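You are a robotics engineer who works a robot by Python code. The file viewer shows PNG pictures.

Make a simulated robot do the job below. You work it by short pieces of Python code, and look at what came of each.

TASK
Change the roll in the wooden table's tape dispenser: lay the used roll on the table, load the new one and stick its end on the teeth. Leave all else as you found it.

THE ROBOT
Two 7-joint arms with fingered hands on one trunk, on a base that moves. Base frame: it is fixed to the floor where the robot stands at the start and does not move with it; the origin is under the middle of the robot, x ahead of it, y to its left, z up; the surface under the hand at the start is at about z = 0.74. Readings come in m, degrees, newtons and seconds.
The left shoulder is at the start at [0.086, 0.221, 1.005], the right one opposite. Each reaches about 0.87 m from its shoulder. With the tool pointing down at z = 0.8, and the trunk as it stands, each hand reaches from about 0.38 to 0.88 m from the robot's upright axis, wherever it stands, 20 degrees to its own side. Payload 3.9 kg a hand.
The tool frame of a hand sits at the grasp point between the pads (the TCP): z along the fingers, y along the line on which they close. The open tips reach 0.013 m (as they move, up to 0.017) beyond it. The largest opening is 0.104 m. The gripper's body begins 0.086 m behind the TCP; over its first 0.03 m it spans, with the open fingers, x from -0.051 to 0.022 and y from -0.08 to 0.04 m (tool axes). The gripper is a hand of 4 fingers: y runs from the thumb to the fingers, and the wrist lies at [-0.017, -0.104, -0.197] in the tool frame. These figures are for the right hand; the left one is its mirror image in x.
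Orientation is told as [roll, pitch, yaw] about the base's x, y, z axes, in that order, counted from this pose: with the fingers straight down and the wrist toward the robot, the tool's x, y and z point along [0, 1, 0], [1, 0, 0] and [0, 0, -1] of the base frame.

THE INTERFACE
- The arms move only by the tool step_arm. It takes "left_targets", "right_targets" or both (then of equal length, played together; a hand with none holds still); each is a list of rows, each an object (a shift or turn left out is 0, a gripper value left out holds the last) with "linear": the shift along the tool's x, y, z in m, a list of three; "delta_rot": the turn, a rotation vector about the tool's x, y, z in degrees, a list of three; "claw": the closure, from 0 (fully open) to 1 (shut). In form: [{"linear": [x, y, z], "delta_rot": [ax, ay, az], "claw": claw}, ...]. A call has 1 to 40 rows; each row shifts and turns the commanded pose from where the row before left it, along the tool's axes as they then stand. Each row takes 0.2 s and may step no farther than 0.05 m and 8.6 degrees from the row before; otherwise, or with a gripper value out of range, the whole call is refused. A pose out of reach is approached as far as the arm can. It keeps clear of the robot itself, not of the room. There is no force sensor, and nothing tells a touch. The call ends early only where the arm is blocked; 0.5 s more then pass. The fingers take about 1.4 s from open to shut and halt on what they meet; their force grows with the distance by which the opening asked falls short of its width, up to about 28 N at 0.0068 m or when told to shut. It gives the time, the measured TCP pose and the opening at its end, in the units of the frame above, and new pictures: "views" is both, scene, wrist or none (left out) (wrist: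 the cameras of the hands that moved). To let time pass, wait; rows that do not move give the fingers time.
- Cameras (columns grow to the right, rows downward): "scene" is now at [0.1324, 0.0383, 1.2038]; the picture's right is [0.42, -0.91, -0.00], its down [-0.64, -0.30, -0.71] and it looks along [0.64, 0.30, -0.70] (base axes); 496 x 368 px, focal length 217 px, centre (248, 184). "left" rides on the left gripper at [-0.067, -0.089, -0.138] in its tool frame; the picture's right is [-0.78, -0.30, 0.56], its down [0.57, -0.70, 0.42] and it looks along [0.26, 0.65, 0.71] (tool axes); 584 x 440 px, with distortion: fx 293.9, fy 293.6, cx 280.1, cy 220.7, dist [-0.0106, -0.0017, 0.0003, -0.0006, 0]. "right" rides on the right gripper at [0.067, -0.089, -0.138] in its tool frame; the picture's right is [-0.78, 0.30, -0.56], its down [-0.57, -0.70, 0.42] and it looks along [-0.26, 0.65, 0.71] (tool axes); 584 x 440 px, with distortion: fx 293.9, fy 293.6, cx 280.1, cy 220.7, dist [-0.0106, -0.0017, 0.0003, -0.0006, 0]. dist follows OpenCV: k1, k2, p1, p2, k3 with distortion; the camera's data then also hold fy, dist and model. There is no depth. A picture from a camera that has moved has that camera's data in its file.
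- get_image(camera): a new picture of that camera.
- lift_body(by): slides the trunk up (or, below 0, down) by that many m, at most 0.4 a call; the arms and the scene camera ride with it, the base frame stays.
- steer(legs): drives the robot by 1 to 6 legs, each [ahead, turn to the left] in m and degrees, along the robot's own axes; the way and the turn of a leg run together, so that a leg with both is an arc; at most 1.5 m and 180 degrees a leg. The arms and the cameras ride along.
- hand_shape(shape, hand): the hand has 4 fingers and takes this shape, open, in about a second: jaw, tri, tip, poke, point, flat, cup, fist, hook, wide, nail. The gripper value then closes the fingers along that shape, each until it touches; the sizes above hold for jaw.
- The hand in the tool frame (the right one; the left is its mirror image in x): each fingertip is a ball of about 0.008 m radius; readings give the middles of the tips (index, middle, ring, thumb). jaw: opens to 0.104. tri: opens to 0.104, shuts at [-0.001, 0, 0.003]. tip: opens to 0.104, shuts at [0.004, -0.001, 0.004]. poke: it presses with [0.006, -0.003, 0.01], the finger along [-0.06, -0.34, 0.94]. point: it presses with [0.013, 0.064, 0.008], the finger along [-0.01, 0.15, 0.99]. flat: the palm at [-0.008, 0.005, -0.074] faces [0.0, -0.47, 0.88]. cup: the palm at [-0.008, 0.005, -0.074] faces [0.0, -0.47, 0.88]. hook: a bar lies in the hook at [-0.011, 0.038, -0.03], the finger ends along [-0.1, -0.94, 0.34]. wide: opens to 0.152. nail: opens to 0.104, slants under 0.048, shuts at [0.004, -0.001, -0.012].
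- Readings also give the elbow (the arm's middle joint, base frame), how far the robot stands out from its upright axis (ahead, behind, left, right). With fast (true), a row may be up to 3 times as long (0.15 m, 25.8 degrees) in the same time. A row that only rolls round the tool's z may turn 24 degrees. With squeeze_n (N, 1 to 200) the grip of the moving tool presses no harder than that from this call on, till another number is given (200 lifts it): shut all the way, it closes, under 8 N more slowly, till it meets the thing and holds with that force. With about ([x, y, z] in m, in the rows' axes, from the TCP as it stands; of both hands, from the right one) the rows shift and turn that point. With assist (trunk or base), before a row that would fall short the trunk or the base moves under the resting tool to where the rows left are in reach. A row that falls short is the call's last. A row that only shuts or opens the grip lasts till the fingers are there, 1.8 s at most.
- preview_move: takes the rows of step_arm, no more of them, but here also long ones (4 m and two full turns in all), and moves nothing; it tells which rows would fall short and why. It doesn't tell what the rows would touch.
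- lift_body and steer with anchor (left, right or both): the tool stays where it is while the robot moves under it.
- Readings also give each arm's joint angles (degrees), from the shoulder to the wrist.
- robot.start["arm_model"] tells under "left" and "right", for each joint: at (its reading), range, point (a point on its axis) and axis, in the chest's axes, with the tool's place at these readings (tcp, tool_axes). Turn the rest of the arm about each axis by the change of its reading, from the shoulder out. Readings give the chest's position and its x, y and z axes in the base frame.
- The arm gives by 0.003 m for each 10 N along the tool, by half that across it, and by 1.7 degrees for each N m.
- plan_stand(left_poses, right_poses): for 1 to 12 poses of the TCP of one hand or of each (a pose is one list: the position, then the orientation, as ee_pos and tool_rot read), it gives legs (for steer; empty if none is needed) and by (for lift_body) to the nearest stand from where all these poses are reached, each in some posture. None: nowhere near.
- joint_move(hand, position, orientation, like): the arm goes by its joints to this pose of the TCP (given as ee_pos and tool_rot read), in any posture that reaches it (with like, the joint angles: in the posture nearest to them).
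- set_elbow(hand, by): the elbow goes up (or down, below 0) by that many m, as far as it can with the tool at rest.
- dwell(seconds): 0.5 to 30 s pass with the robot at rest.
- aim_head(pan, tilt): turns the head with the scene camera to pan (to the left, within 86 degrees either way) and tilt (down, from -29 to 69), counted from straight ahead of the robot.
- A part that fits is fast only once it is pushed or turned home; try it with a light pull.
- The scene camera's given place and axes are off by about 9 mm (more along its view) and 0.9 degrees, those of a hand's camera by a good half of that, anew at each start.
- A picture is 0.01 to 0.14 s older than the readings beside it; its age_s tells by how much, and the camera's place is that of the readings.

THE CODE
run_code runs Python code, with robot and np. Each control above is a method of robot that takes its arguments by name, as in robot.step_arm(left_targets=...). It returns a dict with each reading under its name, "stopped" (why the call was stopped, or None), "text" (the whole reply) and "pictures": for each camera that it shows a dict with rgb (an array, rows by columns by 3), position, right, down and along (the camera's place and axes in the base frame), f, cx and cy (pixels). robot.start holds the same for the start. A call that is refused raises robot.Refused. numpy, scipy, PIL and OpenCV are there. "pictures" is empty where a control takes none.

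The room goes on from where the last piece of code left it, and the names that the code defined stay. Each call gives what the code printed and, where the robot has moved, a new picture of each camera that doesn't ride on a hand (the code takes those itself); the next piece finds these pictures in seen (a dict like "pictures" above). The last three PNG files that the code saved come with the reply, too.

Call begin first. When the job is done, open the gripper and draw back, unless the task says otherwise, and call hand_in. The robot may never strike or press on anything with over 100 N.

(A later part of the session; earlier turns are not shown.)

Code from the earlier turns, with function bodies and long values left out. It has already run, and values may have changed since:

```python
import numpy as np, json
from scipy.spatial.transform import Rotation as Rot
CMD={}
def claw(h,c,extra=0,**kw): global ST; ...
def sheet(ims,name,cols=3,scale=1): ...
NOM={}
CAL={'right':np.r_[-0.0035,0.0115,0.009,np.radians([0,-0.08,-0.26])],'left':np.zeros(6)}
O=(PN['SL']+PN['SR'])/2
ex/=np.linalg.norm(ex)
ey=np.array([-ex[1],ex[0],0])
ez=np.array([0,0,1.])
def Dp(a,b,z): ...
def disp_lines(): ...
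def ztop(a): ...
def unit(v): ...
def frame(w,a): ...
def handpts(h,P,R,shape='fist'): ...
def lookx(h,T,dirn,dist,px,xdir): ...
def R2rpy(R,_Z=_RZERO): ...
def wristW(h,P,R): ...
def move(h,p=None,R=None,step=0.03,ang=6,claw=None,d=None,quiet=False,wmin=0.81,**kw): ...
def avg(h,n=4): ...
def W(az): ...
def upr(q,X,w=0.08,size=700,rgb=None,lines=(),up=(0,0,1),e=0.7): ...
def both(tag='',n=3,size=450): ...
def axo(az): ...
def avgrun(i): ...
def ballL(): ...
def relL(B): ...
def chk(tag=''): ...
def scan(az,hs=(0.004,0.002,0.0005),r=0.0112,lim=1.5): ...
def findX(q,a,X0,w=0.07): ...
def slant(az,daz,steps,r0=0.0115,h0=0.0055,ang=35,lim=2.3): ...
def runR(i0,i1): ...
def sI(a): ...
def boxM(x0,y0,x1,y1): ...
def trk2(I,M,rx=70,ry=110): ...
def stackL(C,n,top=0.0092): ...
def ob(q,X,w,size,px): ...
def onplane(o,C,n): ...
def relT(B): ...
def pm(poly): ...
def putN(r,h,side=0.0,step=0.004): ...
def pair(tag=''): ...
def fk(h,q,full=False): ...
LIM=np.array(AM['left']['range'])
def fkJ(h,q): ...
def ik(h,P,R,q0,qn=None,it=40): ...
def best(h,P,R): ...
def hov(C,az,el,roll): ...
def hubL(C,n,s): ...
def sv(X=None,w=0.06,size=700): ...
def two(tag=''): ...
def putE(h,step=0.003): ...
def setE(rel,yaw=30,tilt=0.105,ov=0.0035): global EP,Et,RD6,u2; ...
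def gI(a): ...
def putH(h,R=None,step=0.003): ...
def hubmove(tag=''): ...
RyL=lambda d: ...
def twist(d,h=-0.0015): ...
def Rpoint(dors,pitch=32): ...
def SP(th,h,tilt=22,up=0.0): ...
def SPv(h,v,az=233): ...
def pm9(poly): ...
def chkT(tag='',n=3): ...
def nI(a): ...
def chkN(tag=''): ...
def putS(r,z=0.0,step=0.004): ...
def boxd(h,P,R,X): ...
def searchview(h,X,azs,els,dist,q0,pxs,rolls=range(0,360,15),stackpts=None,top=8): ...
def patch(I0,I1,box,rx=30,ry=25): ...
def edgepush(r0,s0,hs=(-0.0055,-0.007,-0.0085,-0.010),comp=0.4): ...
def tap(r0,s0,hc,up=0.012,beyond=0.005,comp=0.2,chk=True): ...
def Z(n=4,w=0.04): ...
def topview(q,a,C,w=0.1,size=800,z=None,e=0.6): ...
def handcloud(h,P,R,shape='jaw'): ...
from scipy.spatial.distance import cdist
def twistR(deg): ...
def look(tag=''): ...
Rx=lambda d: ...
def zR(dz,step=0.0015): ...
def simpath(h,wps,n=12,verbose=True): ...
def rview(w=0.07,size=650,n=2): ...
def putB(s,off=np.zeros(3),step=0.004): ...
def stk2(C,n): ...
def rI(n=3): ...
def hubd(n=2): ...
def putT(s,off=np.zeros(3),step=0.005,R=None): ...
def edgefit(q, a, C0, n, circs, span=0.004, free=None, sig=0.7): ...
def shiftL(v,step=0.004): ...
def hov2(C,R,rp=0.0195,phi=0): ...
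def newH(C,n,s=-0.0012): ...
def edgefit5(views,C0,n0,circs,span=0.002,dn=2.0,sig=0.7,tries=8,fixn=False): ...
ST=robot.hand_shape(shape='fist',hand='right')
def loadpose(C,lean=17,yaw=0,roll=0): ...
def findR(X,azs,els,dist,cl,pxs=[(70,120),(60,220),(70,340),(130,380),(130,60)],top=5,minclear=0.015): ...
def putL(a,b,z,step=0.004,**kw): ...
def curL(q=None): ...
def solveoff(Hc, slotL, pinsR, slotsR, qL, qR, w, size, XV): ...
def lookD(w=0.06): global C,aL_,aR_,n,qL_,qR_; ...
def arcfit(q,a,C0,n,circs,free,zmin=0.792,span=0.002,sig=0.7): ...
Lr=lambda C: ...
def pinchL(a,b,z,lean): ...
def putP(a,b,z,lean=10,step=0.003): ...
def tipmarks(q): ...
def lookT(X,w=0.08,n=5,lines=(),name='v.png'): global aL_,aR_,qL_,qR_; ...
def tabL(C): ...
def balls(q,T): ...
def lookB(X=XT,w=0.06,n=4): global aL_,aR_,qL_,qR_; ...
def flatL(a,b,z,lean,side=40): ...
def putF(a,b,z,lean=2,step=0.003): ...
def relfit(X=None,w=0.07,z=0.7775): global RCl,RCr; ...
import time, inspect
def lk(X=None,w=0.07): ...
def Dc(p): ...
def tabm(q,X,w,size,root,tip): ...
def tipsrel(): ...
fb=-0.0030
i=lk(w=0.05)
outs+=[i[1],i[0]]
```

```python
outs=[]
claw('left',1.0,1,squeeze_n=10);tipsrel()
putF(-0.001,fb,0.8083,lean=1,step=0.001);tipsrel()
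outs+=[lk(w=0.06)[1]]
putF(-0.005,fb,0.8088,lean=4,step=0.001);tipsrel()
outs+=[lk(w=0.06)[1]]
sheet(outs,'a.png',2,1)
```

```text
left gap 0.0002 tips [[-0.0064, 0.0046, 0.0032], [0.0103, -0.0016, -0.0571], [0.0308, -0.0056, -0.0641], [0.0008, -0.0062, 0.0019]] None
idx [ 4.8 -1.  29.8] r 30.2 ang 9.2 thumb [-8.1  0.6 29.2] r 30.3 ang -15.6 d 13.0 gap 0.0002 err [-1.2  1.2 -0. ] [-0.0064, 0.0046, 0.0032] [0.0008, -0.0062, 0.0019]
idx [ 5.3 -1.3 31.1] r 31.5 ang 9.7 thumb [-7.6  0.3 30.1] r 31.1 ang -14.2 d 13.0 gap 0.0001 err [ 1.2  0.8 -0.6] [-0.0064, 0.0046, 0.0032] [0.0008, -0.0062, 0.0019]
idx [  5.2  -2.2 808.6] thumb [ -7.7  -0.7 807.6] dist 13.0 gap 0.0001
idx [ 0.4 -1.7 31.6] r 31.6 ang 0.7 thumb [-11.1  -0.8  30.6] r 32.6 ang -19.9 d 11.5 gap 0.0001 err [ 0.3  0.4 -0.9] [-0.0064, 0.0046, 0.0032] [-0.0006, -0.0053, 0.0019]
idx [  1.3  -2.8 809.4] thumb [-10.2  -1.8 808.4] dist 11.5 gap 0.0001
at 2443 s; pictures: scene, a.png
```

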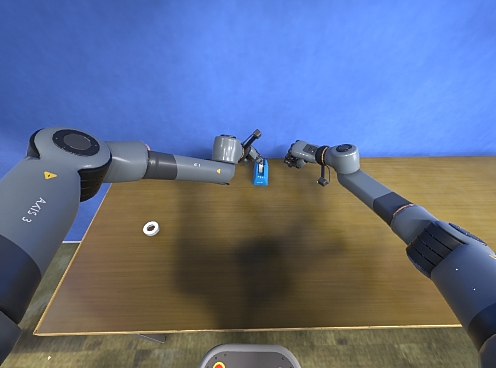

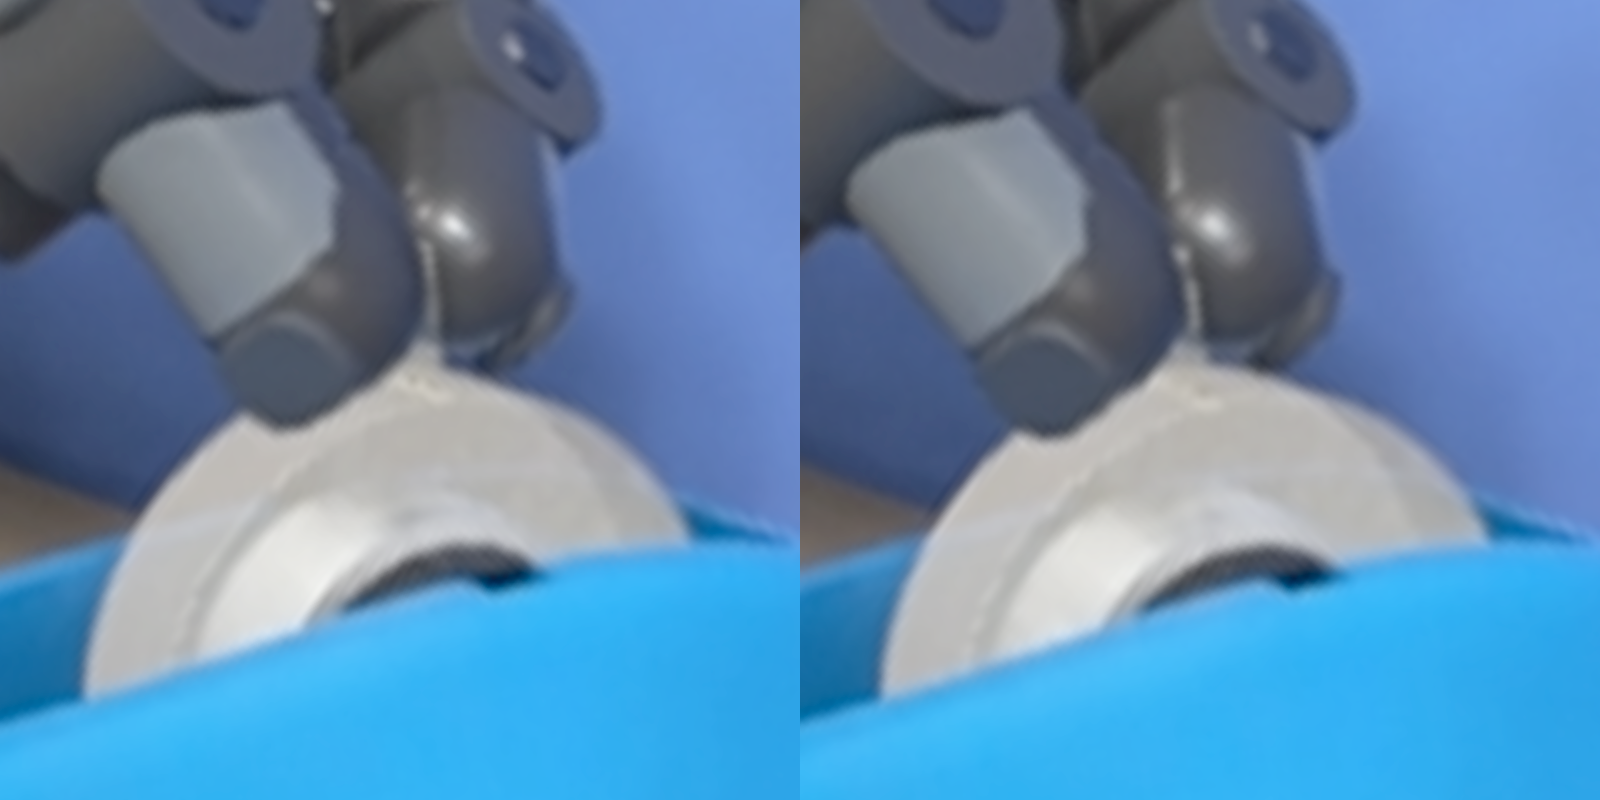

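```python
outs=[]
putF(-0.010,fb+0.0005,0.8088,lean=6,step=0.001);tipsrel()
outs+=[lk(Dp(-0.01,0,0.797),w=0.07)[1]]
putF(-0.015,fb+0.0005,0.8088,lean=8,step=0.001);tipsrel()
outs+=[lk(Dp(-0.01,0,0.797),w=0.07)[1]]
sheet(outs,'a.png',2,1)
```

```text
idx [-2.9  0.9 31.4] r 31.5 ang -5.2 thumb [-15.8   1.4  29.7] r 33.6 ang -28.0 d 13.1 gap 0.0001 err [ 1.6  3.  -0.8] [-0.0067, 0.0051, 0.004] [-0.0004, -0.0063, 0.0031]
idx [ -2.7  -1.  809.7] thumb [-15.6  -0.5 808. ] dist 13.1 gap 0.0001
idx [-8.3  0.4 30.9] r 32.1 ang -15.1 thumb [-21.2   0.9  28.8] r 35.8 ang -36.4 d 13.1 gap 0.0001 err [ 1.1  2.5 -1.4] [-0.0067, 0.0051, 0.004] [-0.0004, -0.0063, 0.0031]
idx [ -8.1  -1.2 809.2] thumb [-21.   -0.7 807.1] dist 13.1 gap 0.0001
at 2446 s; pictures: scene, a.png
```

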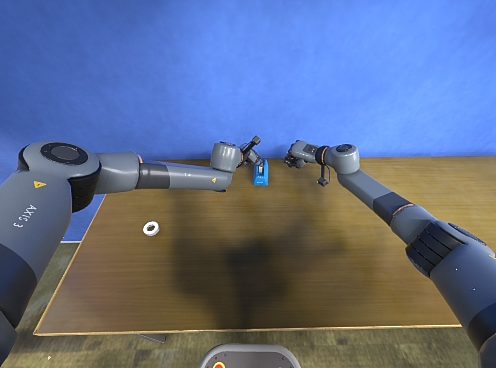

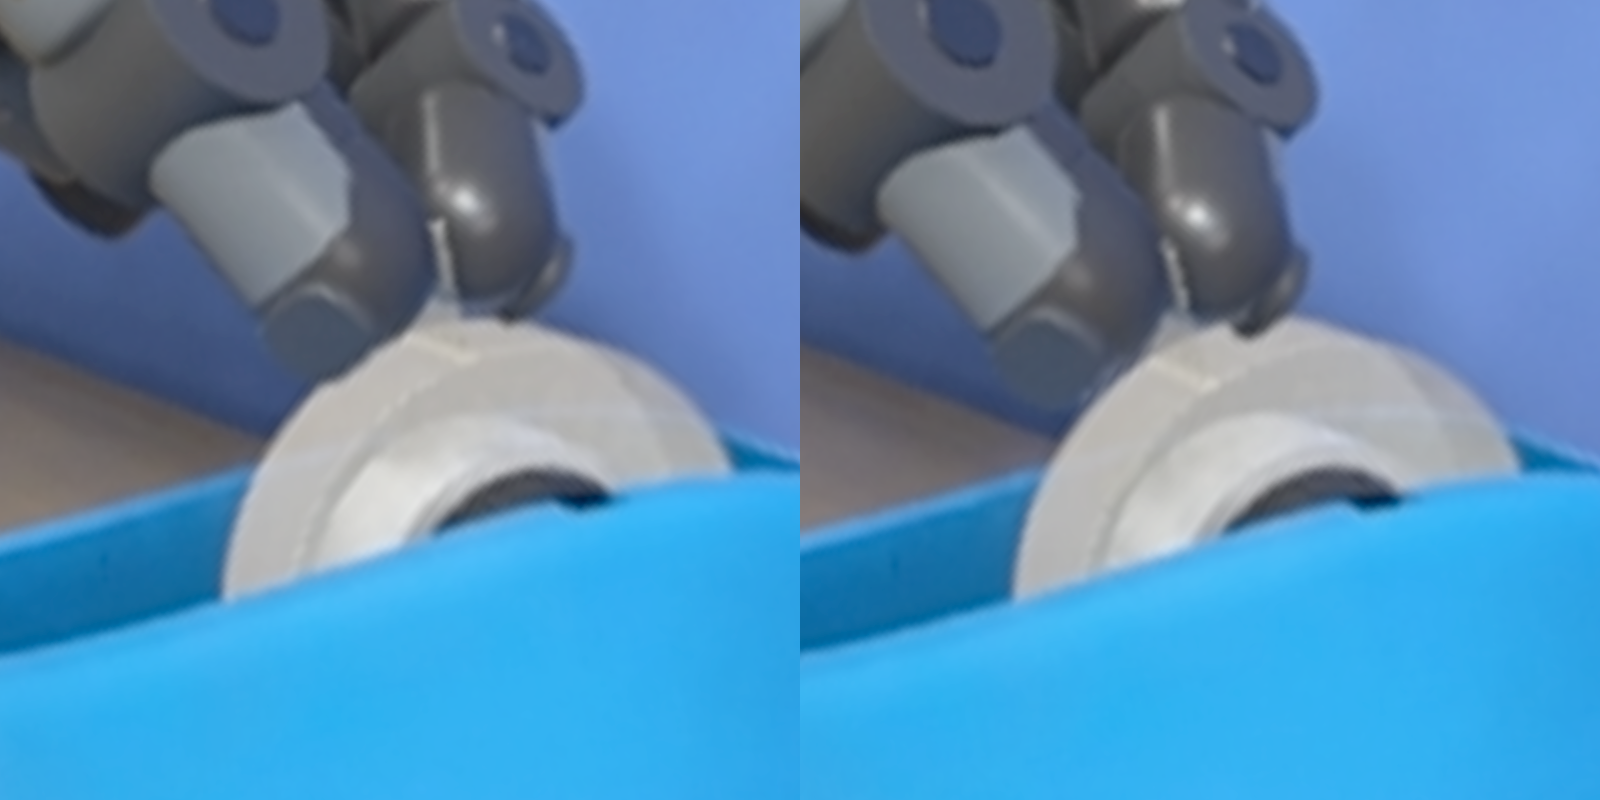

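```python
outs=[]
putF(-0.022,fb,0.8078,lean=10,step=0.0015);tipsrel()
outs+=[lk(Dp(-0.02,0,0.797),w=0.08)[1]]
putF(-0.030,fb,0.8058,lean=10,step=0.0015);tipsrel()
outs+=[lk(Dp(-0.02,0,0.797),w=0.08)[1]]
sheet(outs,'a.png',2,1)
```

```text
idx [-15.5  -0.9  29. ] r 32.9 ang -28.1 thumb [-28.3  -0.5  26.5] r 38.7 ang -46.9 d 13.1 gap 0.0001 err [ 0.9  1.7 -2.6] [-0.0067, 0.0051, 0.004] [-0.0004, -0.0063, 0.0031]
idx [-15.   -2.8 807.9] thumb [-27.8  -2.3 805.3] dist 13.1 gap 0.0001
idx [-23.   -0.6  27.4] r 35.8 ang -40.0 thumb [-35.8  -0.1  24.9] r 43.6 ang -55.2 d 13.1 gap 0.0001 err [ 1.4  2.  -2.2] [-0.0067, 0.0051, 0.004] [-0.0004, -0.0063, 0.0031]
idx [-22.7  -2.6 806.2] thumb [-35.5  -2.1 803.6] dist 13.1 gap 0.0001
at 2449 s; pictures: scene, a.png
```

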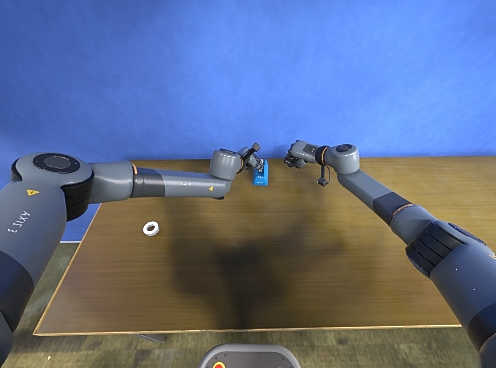

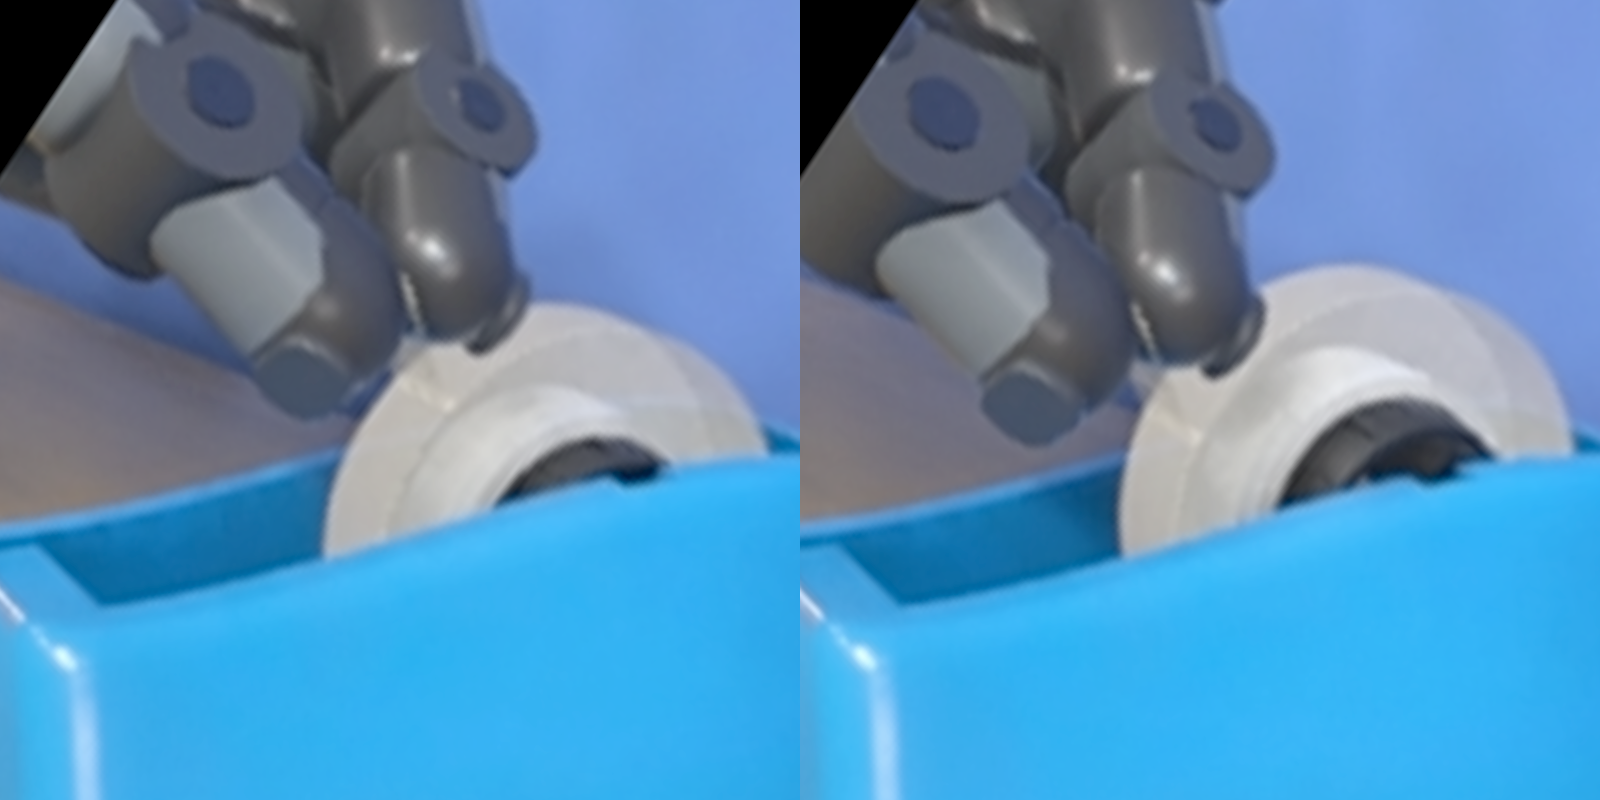

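```python
outs=[]
putF(-0.0305,fb,0.8015,lean=10,step=0.0015);tipsrel()
outs+=[lk(Dp(-0.02,0,0.797),w=0.08)[1]]
putF(-0.0335,fb,0.7965,lean=10,step=0.0015);tipsrel()
outs+=[lk(Dp(-0.02,0,0.797),w=0.08)[1]]
sheet(outs,'a.png',2,1);print(ST['left_joint angles'])
```

```text
idx [-24.6  -1.9  23.6] r 34.1 ang -46.1 thumb [-37.4  -1.4  21.1] r 42.9 ang -60.6 d 13.1 gap 0.0001 err [ 0.3  0.8 -1.7] [-0.0067, 0.0051, 0.004] [-0.0004, -0.0063, 0.0031]
idx [-24.   -2.8 801.8] thumb [-36.8  -2.3 799.2] dist 13.1 gap 0.0001
idx [-26.   -0.2  19. ] r 32.2 ang -53.9 thumb [-38.8   0.3  16.4] r 42.1 ang -67.1 d 13.1 gap 0.0001 err [ 2.   2.4 -1.4] [-0.0067, 0.0051, 0.004] [-0.0004, -0.0063, 0.0031]
idx [-25.7  -2.6 797.2] thumb [-38.5  -2.1 794.6] dist 13.1 gap 0.0001
[71.0, 35.7, -100.5, 76.9, 16.1, -26.9, 149.3]
at 2451 s; pictures: scene, a.png
```

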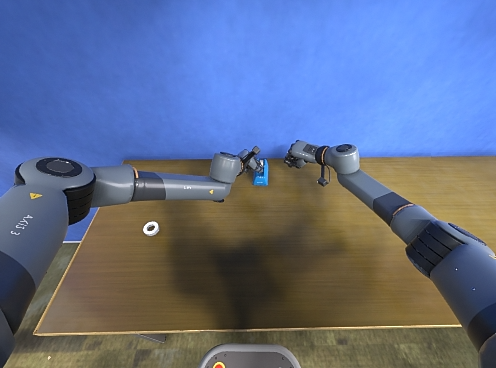

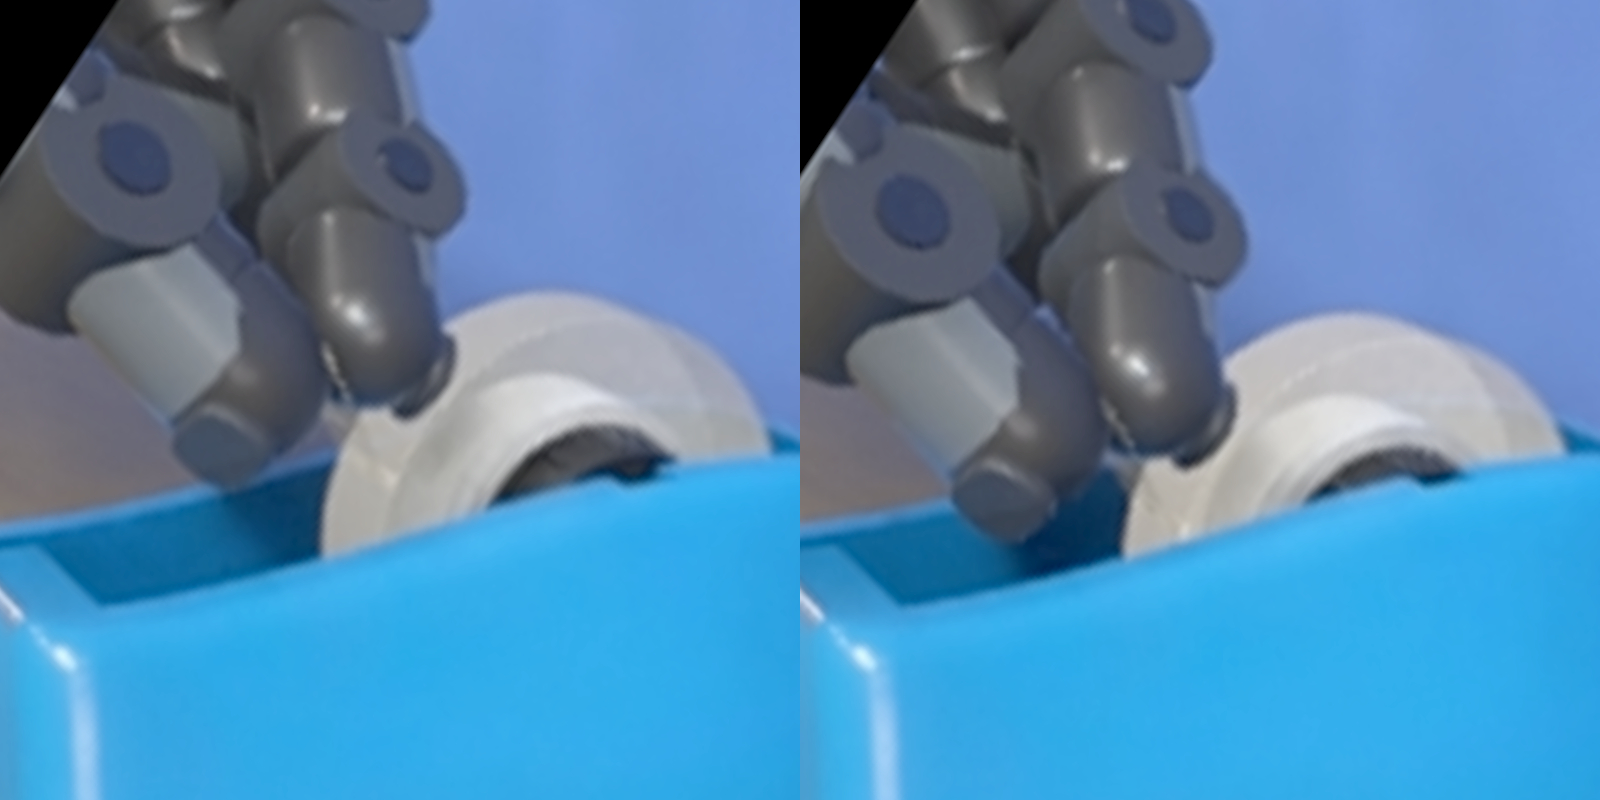

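```python
a_,q_=avg('right',10);al,ql=avg('left',8)
X=Dp(-0.028,0,0.792)
T=tipmarks(ql)
sheet([upr(q_,X,0.04,900,a_,(),e=0.8),upr(ql,X,0.06,900,al,(),e=0.7)],'a.png',2)
```

```text
at 2451 s; pictures: a.png
```

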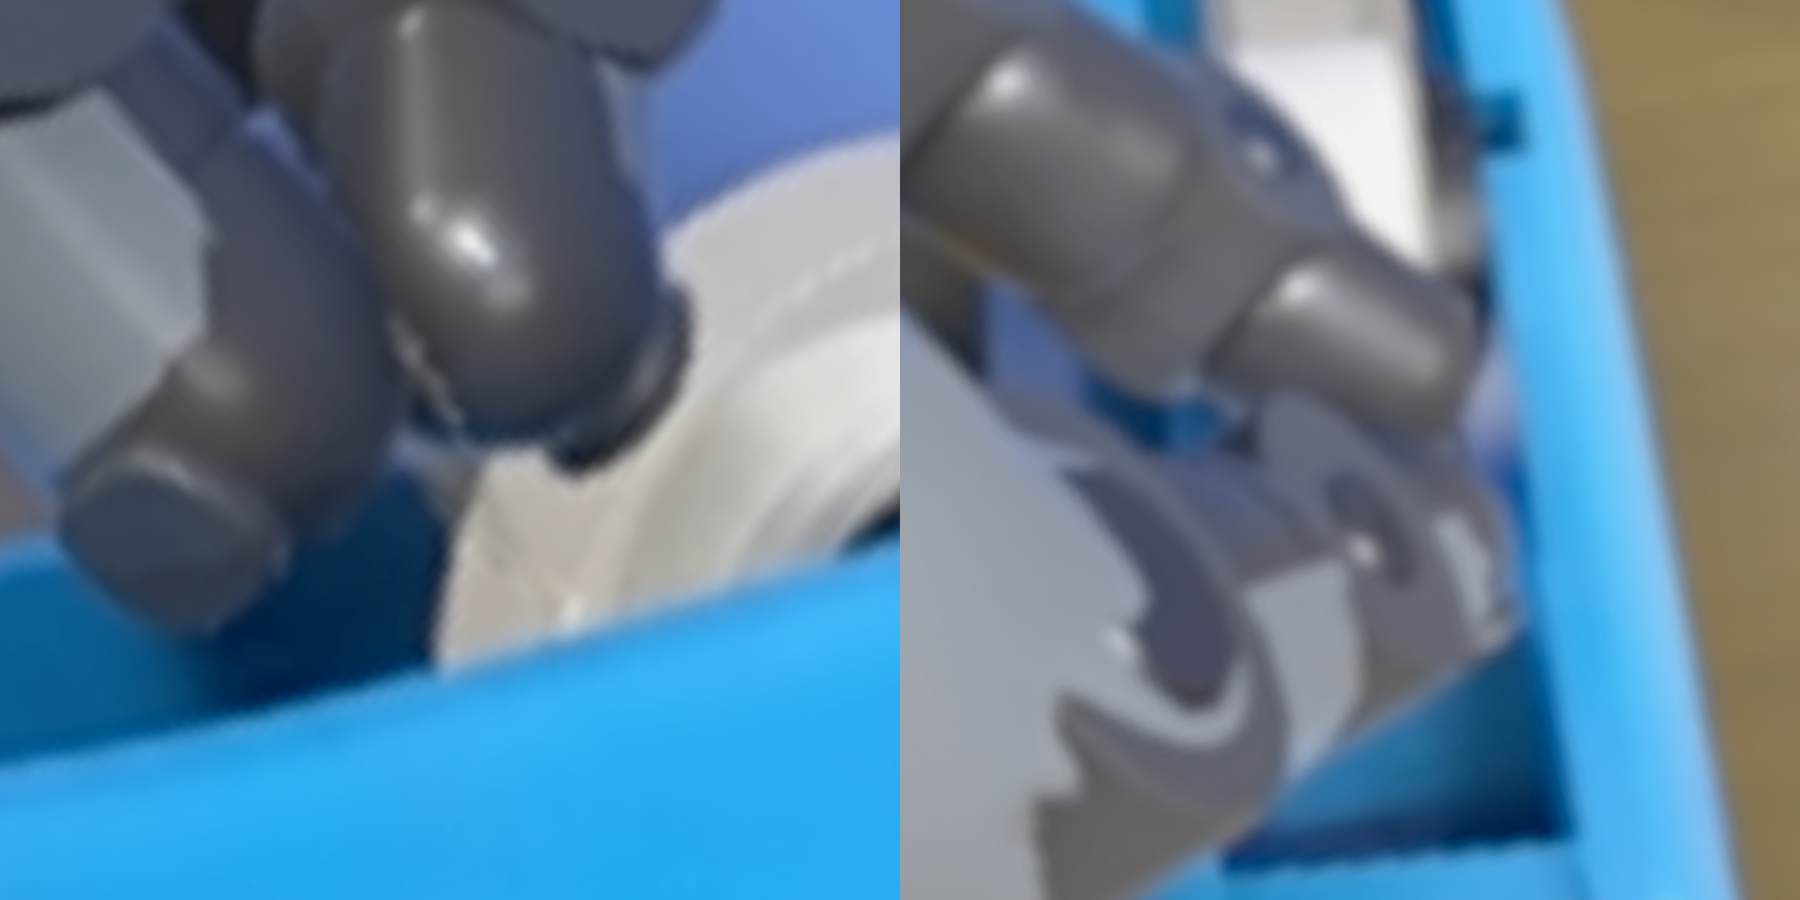

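```python
outs=[]
for a,z in [(-0.0375,0.7955),(-0.0415,0.7955)]:
    putF(a,fb,z,lean=10,step=0.001);tipsrel()
    outs+=[lk(Dp(-0.025,0,0.792),w=0.08)[1]]
sheet(outs,'a.png',2,1);print(ST['left_joint angles'])
```

```text
idx [-30.3  -1.4  17.2] r 34.9 ang -60.4 thumb [-43.1  -0.9  14.7] r 45.5 ang -71.2 d 13.1 gap 0.0001 err [ 1.6  1.2 -2.1] [-0.0067, 0.0051, 0.004] [-0.0004, -0.0063, 0.0031]
idx [-30.1  -2.7 795.6] thumb [-42.9  -2.2 793. ] dist 13.1 gap 0.0001
idx [-34.4  -2.2  17.2] r 38.4 ang -63.5 thumb [-47.2  -1.7  14.6] r 49.4 ang -72.8 d 13.1 gap 0.0001 err [ 1.5  0.4 -2.2] [-0.0067, 0.0051, 0.004] [-0.0004, -0.0063, 0.0031]
idx [-34.2  -3.5 796.3] thumb [-47.   -3.  793.7] dist 13.1 gap 0.0001
[69.0, 36.6, -98.1, 78.8, 15.3, -28.6, 147.6]
at 2453 s; pictures: scene, a.png
```

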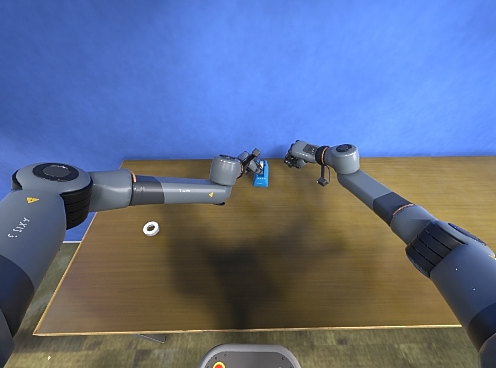

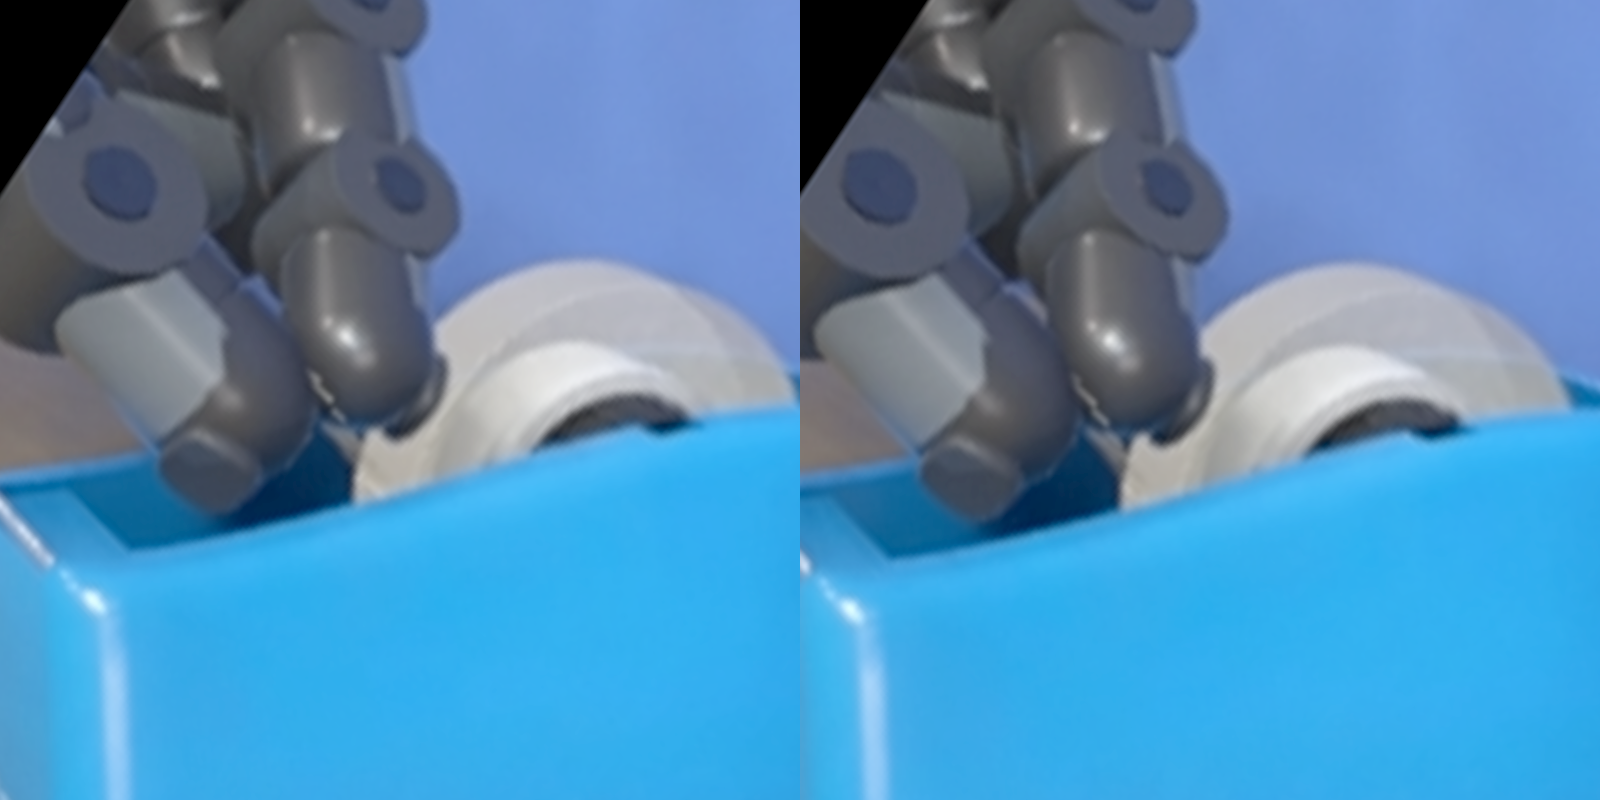

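```python
a_,q_=avg('right',8);al,ql=avg('left',8)
def dl(da,db,dth=0):
    Q=Rot.from_rotvec(ez*np.radians(dth)).as_matrix();O0=np.array([O[0],O[1],0])
    return [((np.array(L)-O0)@Q.T+O0+ex*da+ey*db,c) for L,c in disp_lines()]
X=Dp(-0.025,0,0.786)
sheet([upr(q_,X,0.12,900,a_,dl(-0.006,0.002),e=0.8),upr(ql,X,0.14,900,al,dl(-0.006,0),e=0.7)],'a.png',2)
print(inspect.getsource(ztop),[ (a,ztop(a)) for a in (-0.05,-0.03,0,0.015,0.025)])
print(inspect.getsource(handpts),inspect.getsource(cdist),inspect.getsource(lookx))
```

```text
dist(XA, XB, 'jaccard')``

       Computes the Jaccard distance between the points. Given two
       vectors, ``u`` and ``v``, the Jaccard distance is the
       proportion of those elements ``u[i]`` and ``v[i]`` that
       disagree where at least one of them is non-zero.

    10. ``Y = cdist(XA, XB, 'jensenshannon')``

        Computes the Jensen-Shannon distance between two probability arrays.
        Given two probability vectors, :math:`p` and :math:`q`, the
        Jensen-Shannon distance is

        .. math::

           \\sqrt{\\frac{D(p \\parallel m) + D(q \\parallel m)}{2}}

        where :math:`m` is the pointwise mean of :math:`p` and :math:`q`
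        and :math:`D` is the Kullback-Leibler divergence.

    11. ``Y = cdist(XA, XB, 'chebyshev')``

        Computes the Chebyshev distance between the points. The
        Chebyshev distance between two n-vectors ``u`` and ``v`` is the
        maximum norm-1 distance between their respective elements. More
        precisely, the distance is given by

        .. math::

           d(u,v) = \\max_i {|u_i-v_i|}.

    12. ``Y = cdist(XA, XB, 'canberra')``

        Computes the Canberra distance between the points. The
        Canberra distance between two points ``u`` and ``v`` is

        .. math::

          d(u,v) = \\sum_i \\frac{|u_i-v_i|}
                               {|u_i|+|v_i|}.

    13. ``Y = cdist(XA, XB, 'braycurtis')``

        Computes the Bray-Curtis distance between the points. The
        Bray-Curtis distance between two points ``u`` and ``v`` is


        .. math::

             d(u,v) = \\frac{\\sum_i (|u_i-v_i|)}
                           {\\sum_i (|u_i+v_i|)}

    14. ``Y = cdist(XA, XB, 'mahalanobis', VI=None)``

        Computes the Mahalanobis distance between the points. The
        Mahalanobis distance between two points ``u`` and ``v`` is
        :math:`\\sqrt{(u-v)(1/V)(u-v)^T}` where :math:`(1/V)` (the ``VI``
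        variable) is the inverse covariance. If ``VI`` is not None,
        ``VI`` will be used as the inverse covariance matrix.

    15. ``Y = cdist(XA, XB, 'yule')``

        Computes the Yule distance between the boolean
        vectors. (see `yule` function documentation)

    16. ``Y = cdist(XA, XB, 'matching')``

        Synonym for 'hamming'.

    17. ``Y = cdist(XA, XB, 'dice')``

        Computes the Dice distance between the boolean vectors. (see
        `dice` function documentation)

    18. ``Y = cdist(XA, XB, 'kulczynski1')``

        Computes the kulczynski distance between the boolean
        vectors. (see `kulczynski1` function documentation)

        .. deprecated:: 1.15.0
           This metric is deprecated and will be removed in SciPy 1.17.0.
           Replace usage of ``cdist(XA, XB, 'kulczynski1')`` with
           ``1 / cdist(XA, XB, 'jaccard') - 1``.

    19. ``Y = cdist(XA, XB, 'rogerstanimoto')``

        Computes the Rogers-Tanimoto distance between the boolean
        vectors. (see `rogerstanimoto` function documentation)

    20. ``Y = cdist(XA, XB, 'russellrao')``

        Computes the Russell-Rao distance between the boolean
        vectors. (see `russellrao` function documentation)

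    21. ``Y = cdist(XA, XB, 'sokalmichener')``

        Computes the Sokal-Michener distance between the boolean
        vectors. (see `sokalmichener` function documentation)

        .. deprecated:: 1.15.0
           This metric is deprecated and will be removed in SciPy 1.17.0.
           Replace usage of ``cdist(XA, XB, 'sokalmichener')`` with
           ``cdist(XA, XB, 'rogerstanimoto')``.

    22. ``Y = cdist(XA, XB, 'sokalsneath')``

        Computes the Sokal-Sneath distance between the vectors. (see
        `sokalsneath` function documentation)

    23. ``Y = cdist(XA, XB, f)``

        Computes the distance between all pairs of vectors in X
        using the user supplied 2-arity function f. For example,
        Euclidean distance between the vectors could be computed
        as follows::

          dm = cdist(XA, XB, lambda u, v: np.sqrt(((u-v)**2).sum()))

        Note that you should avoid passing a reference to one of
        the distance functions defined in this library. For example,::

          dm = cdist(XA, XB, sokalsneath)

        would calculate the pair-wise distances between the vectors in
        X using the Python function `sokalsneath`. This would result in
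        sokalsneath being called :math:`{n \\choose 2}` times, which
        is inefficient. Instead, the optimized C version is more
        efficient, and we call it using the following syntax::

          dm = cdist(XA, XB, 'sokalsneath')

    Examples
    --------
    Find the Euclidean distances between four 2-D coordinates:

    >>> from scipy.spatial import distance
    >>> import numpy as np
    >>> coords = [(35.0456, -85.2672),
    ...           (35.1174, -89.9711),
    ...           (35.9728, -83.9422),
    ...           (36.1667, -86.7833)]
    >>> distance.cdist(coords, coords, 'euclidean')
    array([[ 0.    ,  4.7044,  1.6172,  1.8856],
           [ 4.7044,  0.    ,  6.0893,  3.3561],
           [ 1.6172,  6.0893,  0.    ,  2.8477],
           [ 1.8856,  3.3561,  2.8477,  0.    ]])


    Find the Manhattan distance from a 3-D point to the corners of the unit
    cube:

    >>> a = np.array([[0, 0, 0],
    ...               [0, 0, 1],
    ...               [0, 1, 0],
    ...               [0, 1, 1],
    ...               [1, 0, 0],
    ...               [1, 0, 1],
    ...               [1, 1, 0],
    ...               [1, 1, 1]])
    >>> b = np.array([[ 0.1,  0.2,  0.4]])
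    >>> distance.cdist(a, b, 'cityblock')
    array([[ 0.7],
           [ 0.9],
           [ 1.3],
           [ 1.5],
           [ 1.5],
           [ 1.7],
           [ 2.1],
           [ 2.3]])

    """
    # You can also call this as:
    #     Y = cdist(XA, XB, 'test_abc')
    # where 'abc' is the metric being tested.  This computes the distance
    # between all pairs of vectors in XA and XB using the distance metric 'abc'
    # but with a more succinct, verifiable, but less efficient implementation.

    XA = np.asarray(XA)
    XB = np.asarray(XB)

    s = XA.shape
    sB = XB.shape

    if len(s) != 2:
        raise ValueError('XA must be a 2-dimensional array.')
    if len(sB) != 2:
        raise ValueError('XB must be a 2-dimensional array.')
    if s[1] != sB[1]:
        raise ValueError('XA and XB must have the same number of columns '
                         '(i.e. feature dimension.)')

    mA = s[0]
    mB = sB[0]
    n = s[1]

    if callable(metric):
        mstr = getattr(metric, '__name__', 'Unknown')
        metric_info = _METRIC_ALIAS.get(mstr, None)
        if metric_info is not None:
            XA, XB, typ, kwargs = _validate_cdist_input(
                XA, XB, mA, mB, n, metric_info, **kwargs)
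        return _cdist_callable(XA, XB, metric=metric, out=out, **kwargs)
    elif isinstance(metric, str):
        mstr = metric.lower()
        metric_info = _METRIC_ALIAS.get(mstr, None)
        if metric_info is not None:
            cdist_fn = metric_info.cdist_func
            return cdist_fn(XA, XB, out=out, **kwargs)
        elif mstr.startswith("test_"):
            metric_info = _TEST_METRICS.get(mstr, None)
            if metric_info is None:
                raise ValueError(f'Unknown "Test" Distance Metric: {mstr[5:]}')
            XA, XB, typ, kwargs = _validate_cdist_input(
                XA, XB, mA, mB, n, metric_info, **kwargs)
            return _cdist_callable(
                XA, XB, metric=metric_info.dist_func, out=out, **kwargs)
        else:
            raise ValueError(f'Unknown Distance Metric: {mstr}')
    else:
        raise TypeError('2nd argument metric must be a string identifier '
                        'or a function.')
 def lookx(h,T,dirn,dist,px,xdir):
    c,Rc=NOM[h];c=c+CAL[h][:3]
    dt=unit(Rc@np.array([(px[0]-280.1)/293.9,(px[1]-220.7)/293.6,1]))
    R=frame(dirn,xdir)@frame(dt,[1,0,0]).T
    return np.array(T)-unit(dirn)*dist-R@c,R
at 2453 s; pictures: a.png
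```

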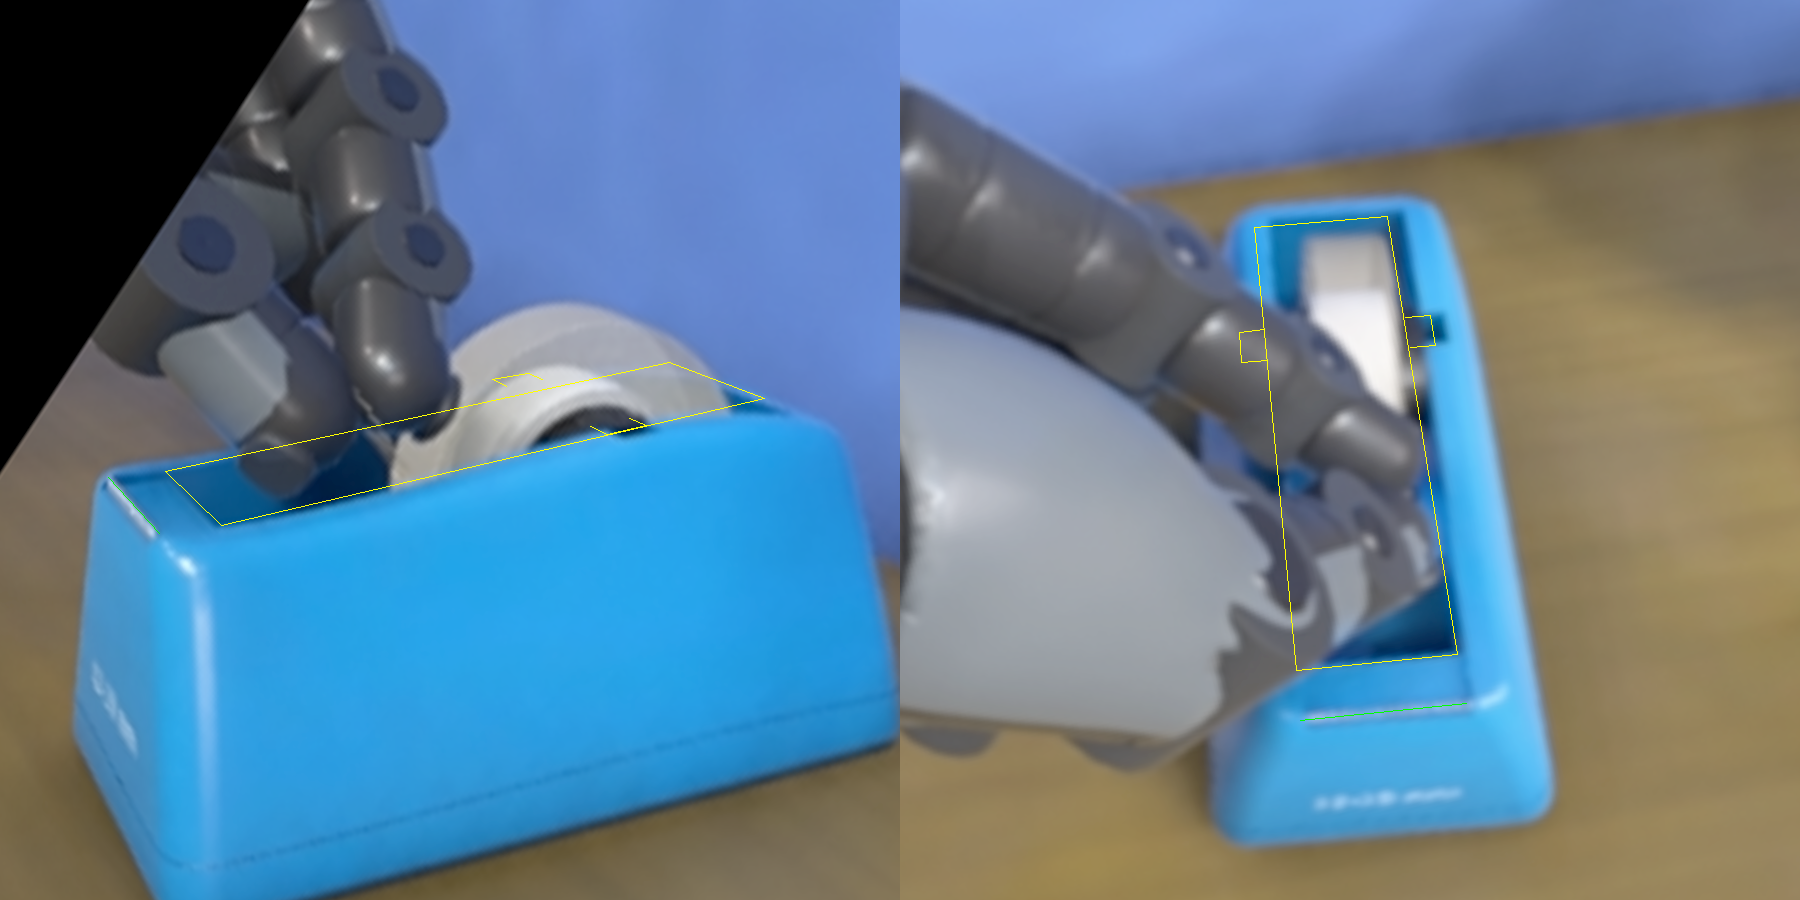

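```python
da,dbR,dbL=-0.0055,0.001,-0.0015
TR=np.array([0.013,0.063,-0.0003]);NR=np.array([0.013,0.0706,0.0052])
teeth=Dp(-0.0615+da,0,0.7845)
Pl,Rl=CMD['left'];P2,R2=flatL(-0.068,fb,0.793,10)
cl=np.vstack([handcloud('left',Pl,Rl),handcloud('left',P2,R2)])
c_,Rc_=NOM['right'];c_=c_+CAL['right'][:3]
q0=np.array(ST['right_joint angles'],float)
res=[]
t0=time.time()
for ap_ in (0.012,):
  B=Dp(ap_+da,dbR-0.015,0.790+0.007)
  for az in range(190,300,15):
    for el in (25,35,45,55,65):
        nvec=W(az)*np.cos(np.radians(el))+ez*np.sin(np.radians(el));u=unit(np.cross(nvec,ez));d=np.cross(nvec,u)
        for ro in range(0,360,15):
            R=frame(-nvec,u*np.cos(np.radians(ro))+d*np.sin(np.radians(ro)))@frame(unit(np.array([-0.01,0.15,0.99])),[1,0,0]).T
            P=B-R@TR
            hc=handcloud('right',P,R,'fist')
            if hc[:,2].min()<0.755 or hc[:,0].max()>0.945 or wristW('right',P,R)[2]<0.815: continue
            clr=cdist(hc,cl).min()
            if clr<0.015: continue
            C=P+R@c_;v=Rc_.T@R.T@(teeth-C);px=(280+294*v[0]/v[2],221+294*v[1]/v[2])
            if not(20<px[0]<560 and 20<px[1]<420): continue
            q,e,pts=ik('right',P,R,q0,qn=q0,it=25)
            if e>0.003 or pts[3][2]<0.85: continue
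            w=C-teeth
            res.append((min((q-LIM[:,0]).min(),(LIM[:,1]-q).min()),az,el,ro,P,R,q,np.round(px),round(np.degrees(np.arctan2(w[1],w[0]))%360),round(np.degrees(np.arcsin(w[2]/np.linalg.norm(w)))),np.linalg.norm(w),clr,hc[:,2].min()))
print(len(res),time.time()-t0,q0)
for r in sorted([r for r in res if r[0]>12 and r[7][0]<260 and r[9]<40],key=lambda r:r[9])[:40]:
    print('m %.0f'%r[0],r[1:4],np.round(r[4],3),np.round(R2rpy(r[5])),np.round(r[6]),'px',r[7],'cam az/el',r[8],r[9],'d %.3f clr %.3f low %.3f'%r[10:13])
```

```text
47 1.9246137142181396 [ 45.1  33.8 -48.6  41.8 -44.9  31.3  75.2]
m 45 (205, 35, 60) [ 0.877 -0.117  0.786] [-48. -19.  90.] [ 40.  31. -46.  47. -37.  33.  32.] px [257.  78.] cam az/el 251 5 d 0.176 clr 0.018 low 0.755
m 43 (205, 45, 60) [ 0.875 -0.118  0.789] [-39. -14.  87.] [ 46.  33. -49.  45. -50.  36.  52.] px [240.  84.] cam az/el 252 15 d 0.179 clr 0.020 low 0.767
m 55 (190, 45, 75) [ 0.87  -0.118  0.801] [-43.  -4.  83.] [ 46.  39. -51.  57. -72.  27.  72.] px [250.  81.] cam az/el 245 21 d 0.173 clr 0.017 low 0.785
m 37 (220, 55, 30) [ 0.862 -0.115  0.777] [-17. -22.  72.] [ 48.  31. -50.  39. -49.  42.  72.] px [198. 118.] cam az/el 248 21 d 0.176 clr 0.017 low 0.759
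m 17 (220, 55, 45) [ 0.876 -0.117  0.784] [-24. -16.  87.] [ 57.  24. -51.  19. -49.  55.  56.] px [216. 100.] cam az/el 259 21 d 0.189 clr 0.023 low 0.767
m 48 (205, 55, 45) [ 0.86  -0.117  0.784] [-24. -16.  72.] [ 46.  36. -51.  50. -60.  32.  81.] px [207. 110.] cam az/el 243 23 d 0.171 clr 0.016 low 0.767
m 37 (205, 55, 60) [ 0.874 -0.118  0.793] [-30.  -9.  85.] [ 52.  32. -50.  39. -61.  44.  67.] px [226.  92.] cam az/el 254 25 d 0.184 clr 0.021 low 0.779
m 56 (190, 55, 60) [ 0.857 -0.117  0.793] [-30.  -9.  70.] [ 48.  40. -53.  58. -80.  28.  99.] px [214. 105.] cam az/el 238 27 d 0.167 clr 0.015 low 0.779
m 23 (205, 55, 75) [ 0.888 -0.115  0.802] [-33.  -1.  98.] [ 60.  26. -51.  25. -63.  54.  52.] px [248.  84.] cam az/el 264 27 d 0.197 clr 0.027 low 0.794
m 47 (190, 55, 75) [ 0.871 -0.118  0.802] [-33.  -1.  83.] [ 52.  36. -51.  49. -78.  38.  82.] px [232.  88.] cam az/el 249 30 d 0.179 clr 0.020 low 0.794
m 18 (235, 65, 15) [ 0.86  -0.116  0.781] [ -6. -16.  70.] [ 58.  25. -52.  20. -54.  56.  81.] px [186. 136.] cam az/el 255 30 d 0.186 clr 0.016 low 0.774
m 26 (205, 65, 60) [ 0.874 -0.118  0.797] [-21.  -4.  84.] [ 59.  28. -52.  28. -68.  53.  75.] px [215. 102.] cam az/el 257 33 d 0.190 clr 0.020 low 0.792
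m 37 (190, 55, 90) [ 0.884 -0.115  0.812] [-35.   7.  95.] [ 58.  31. -51.  39. -78.  48.  67.] px [254.  80.] cam az/el 259 34 d 0.192 clr 0.025 low 0.798
m 35 (190, 65, 75) [ 0.872 -0.118  0.804] [-24.   2.  83.] [ 59.  31. -52.  37. -78.  50.  85.] px [219.  98.] cam az/el 254 38 d 0.187 clr 0.019 low 0.800
at 2453 s; pictures: none, as the robot has not moved
```

```python
def pressR(a,b,z,az=205,el=55,ro=60):
    nvec=W(az)*np.cos(np.radians(el))+ez*np.sin(np.radians(el));u=unit(np.cross(nvec,ez));d=np.cross(nvec,u)
    R=frame(-nvec,u*np.cos(np.radians(ro))+d*np.sin(np.radians(ro)))@frame(unit(np.array([-0.01,0.15,0.99])),[1,0,0]).T
    return Dp(a,b,z)-R@TR,R
Pp,Rp=pressR(0.014+da,dbR-0.016,0.797)
simpath('right',[(Pp+[0,-0.04,0.025],Rp),(Pp+[0,-0.005,0.015],Rp)])
move('right',Pp+[0,-0.04,0.025],Rp,step=0.01,ang=4)
ST=robot.hand_shape(shape='point',hand='right');print(ST['right_fingertips'],ST['stopped'])
move('right',Pp+[0,-0.005,0.015],Rp,step=0.006,ang=4)
tipsrel()
a_,q_=avg('right',5);al,ql=avg('left',5)
X=Dp(-0.015,0,0.795)
sheet([upr(q_,X,0.13,900,a_,dl(da,dbR),e=0.8),upr(ql,X,0.14,900,al,dl(da,dbL),e=0.7)],'a.png',2)
sheet([a_.astype(np.uint8)],'b.png',1,1.5)
```

```text
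[ 0.876 -0.159  0.818] [-30.  -9.  85.] q [ 53.  38. -52.  42. -57.  47.  66.] e 0.000 jump 1 wrist 0.919 elbow 0.996 low 0.737
[ 0.876 -0.124  0.808] [-30.  -9.  85.] q [ 53.  35. -53.  41. -59.  44.  68.] e 0.000 jump 0 wrist 0.969 elbow 1.026 low 0.773
right pos [ 0.877  -0.1604  0.819 ] rpy [-29.9  -9.1  85.5] gap 0.0 err mm [ 0.9 -1.2  1. ] deg 0.33 q [53.9, 39.0, -56.0, 41.9, -52.8, 45.2, 65.3] elbow [0.4505, -0.3472, 1.0396] chest z 1.1471 
[[0.013, 0.0661, -0.0008], [-0.0107, -0.0079, -0.0507], [-0.0301, -0.0096, -0.0557], [0.0213, 0.0337, -0.0276]] None
right pos [ 0.8763 -0.1246  0.8081] rpy [-29.8  -9.   85.4] gap 0.0961 err mm [ 0.2 -0.4  0.1] deg 0.28 q [54.5, 35.7, -57.6, 41.8, -54.0, 41.9, 67.3] elbow [0.4555, -0.331, 1.0307] chest z 1.1471 
idx [-34.4  -2.1  17. ] r 38.4 ang -63.6 thumb [-47.2  -1.6  14.5] r 49.3 ang -73.0 d 13.1 gap 0.0001 err [ 1.5  0.5 -2.3] [-0.0067, 0.0051, 0.004] [-0.0004, -0.0063, 0.0031]
at 2459 s; pictures: scene, a.png, b.png
```

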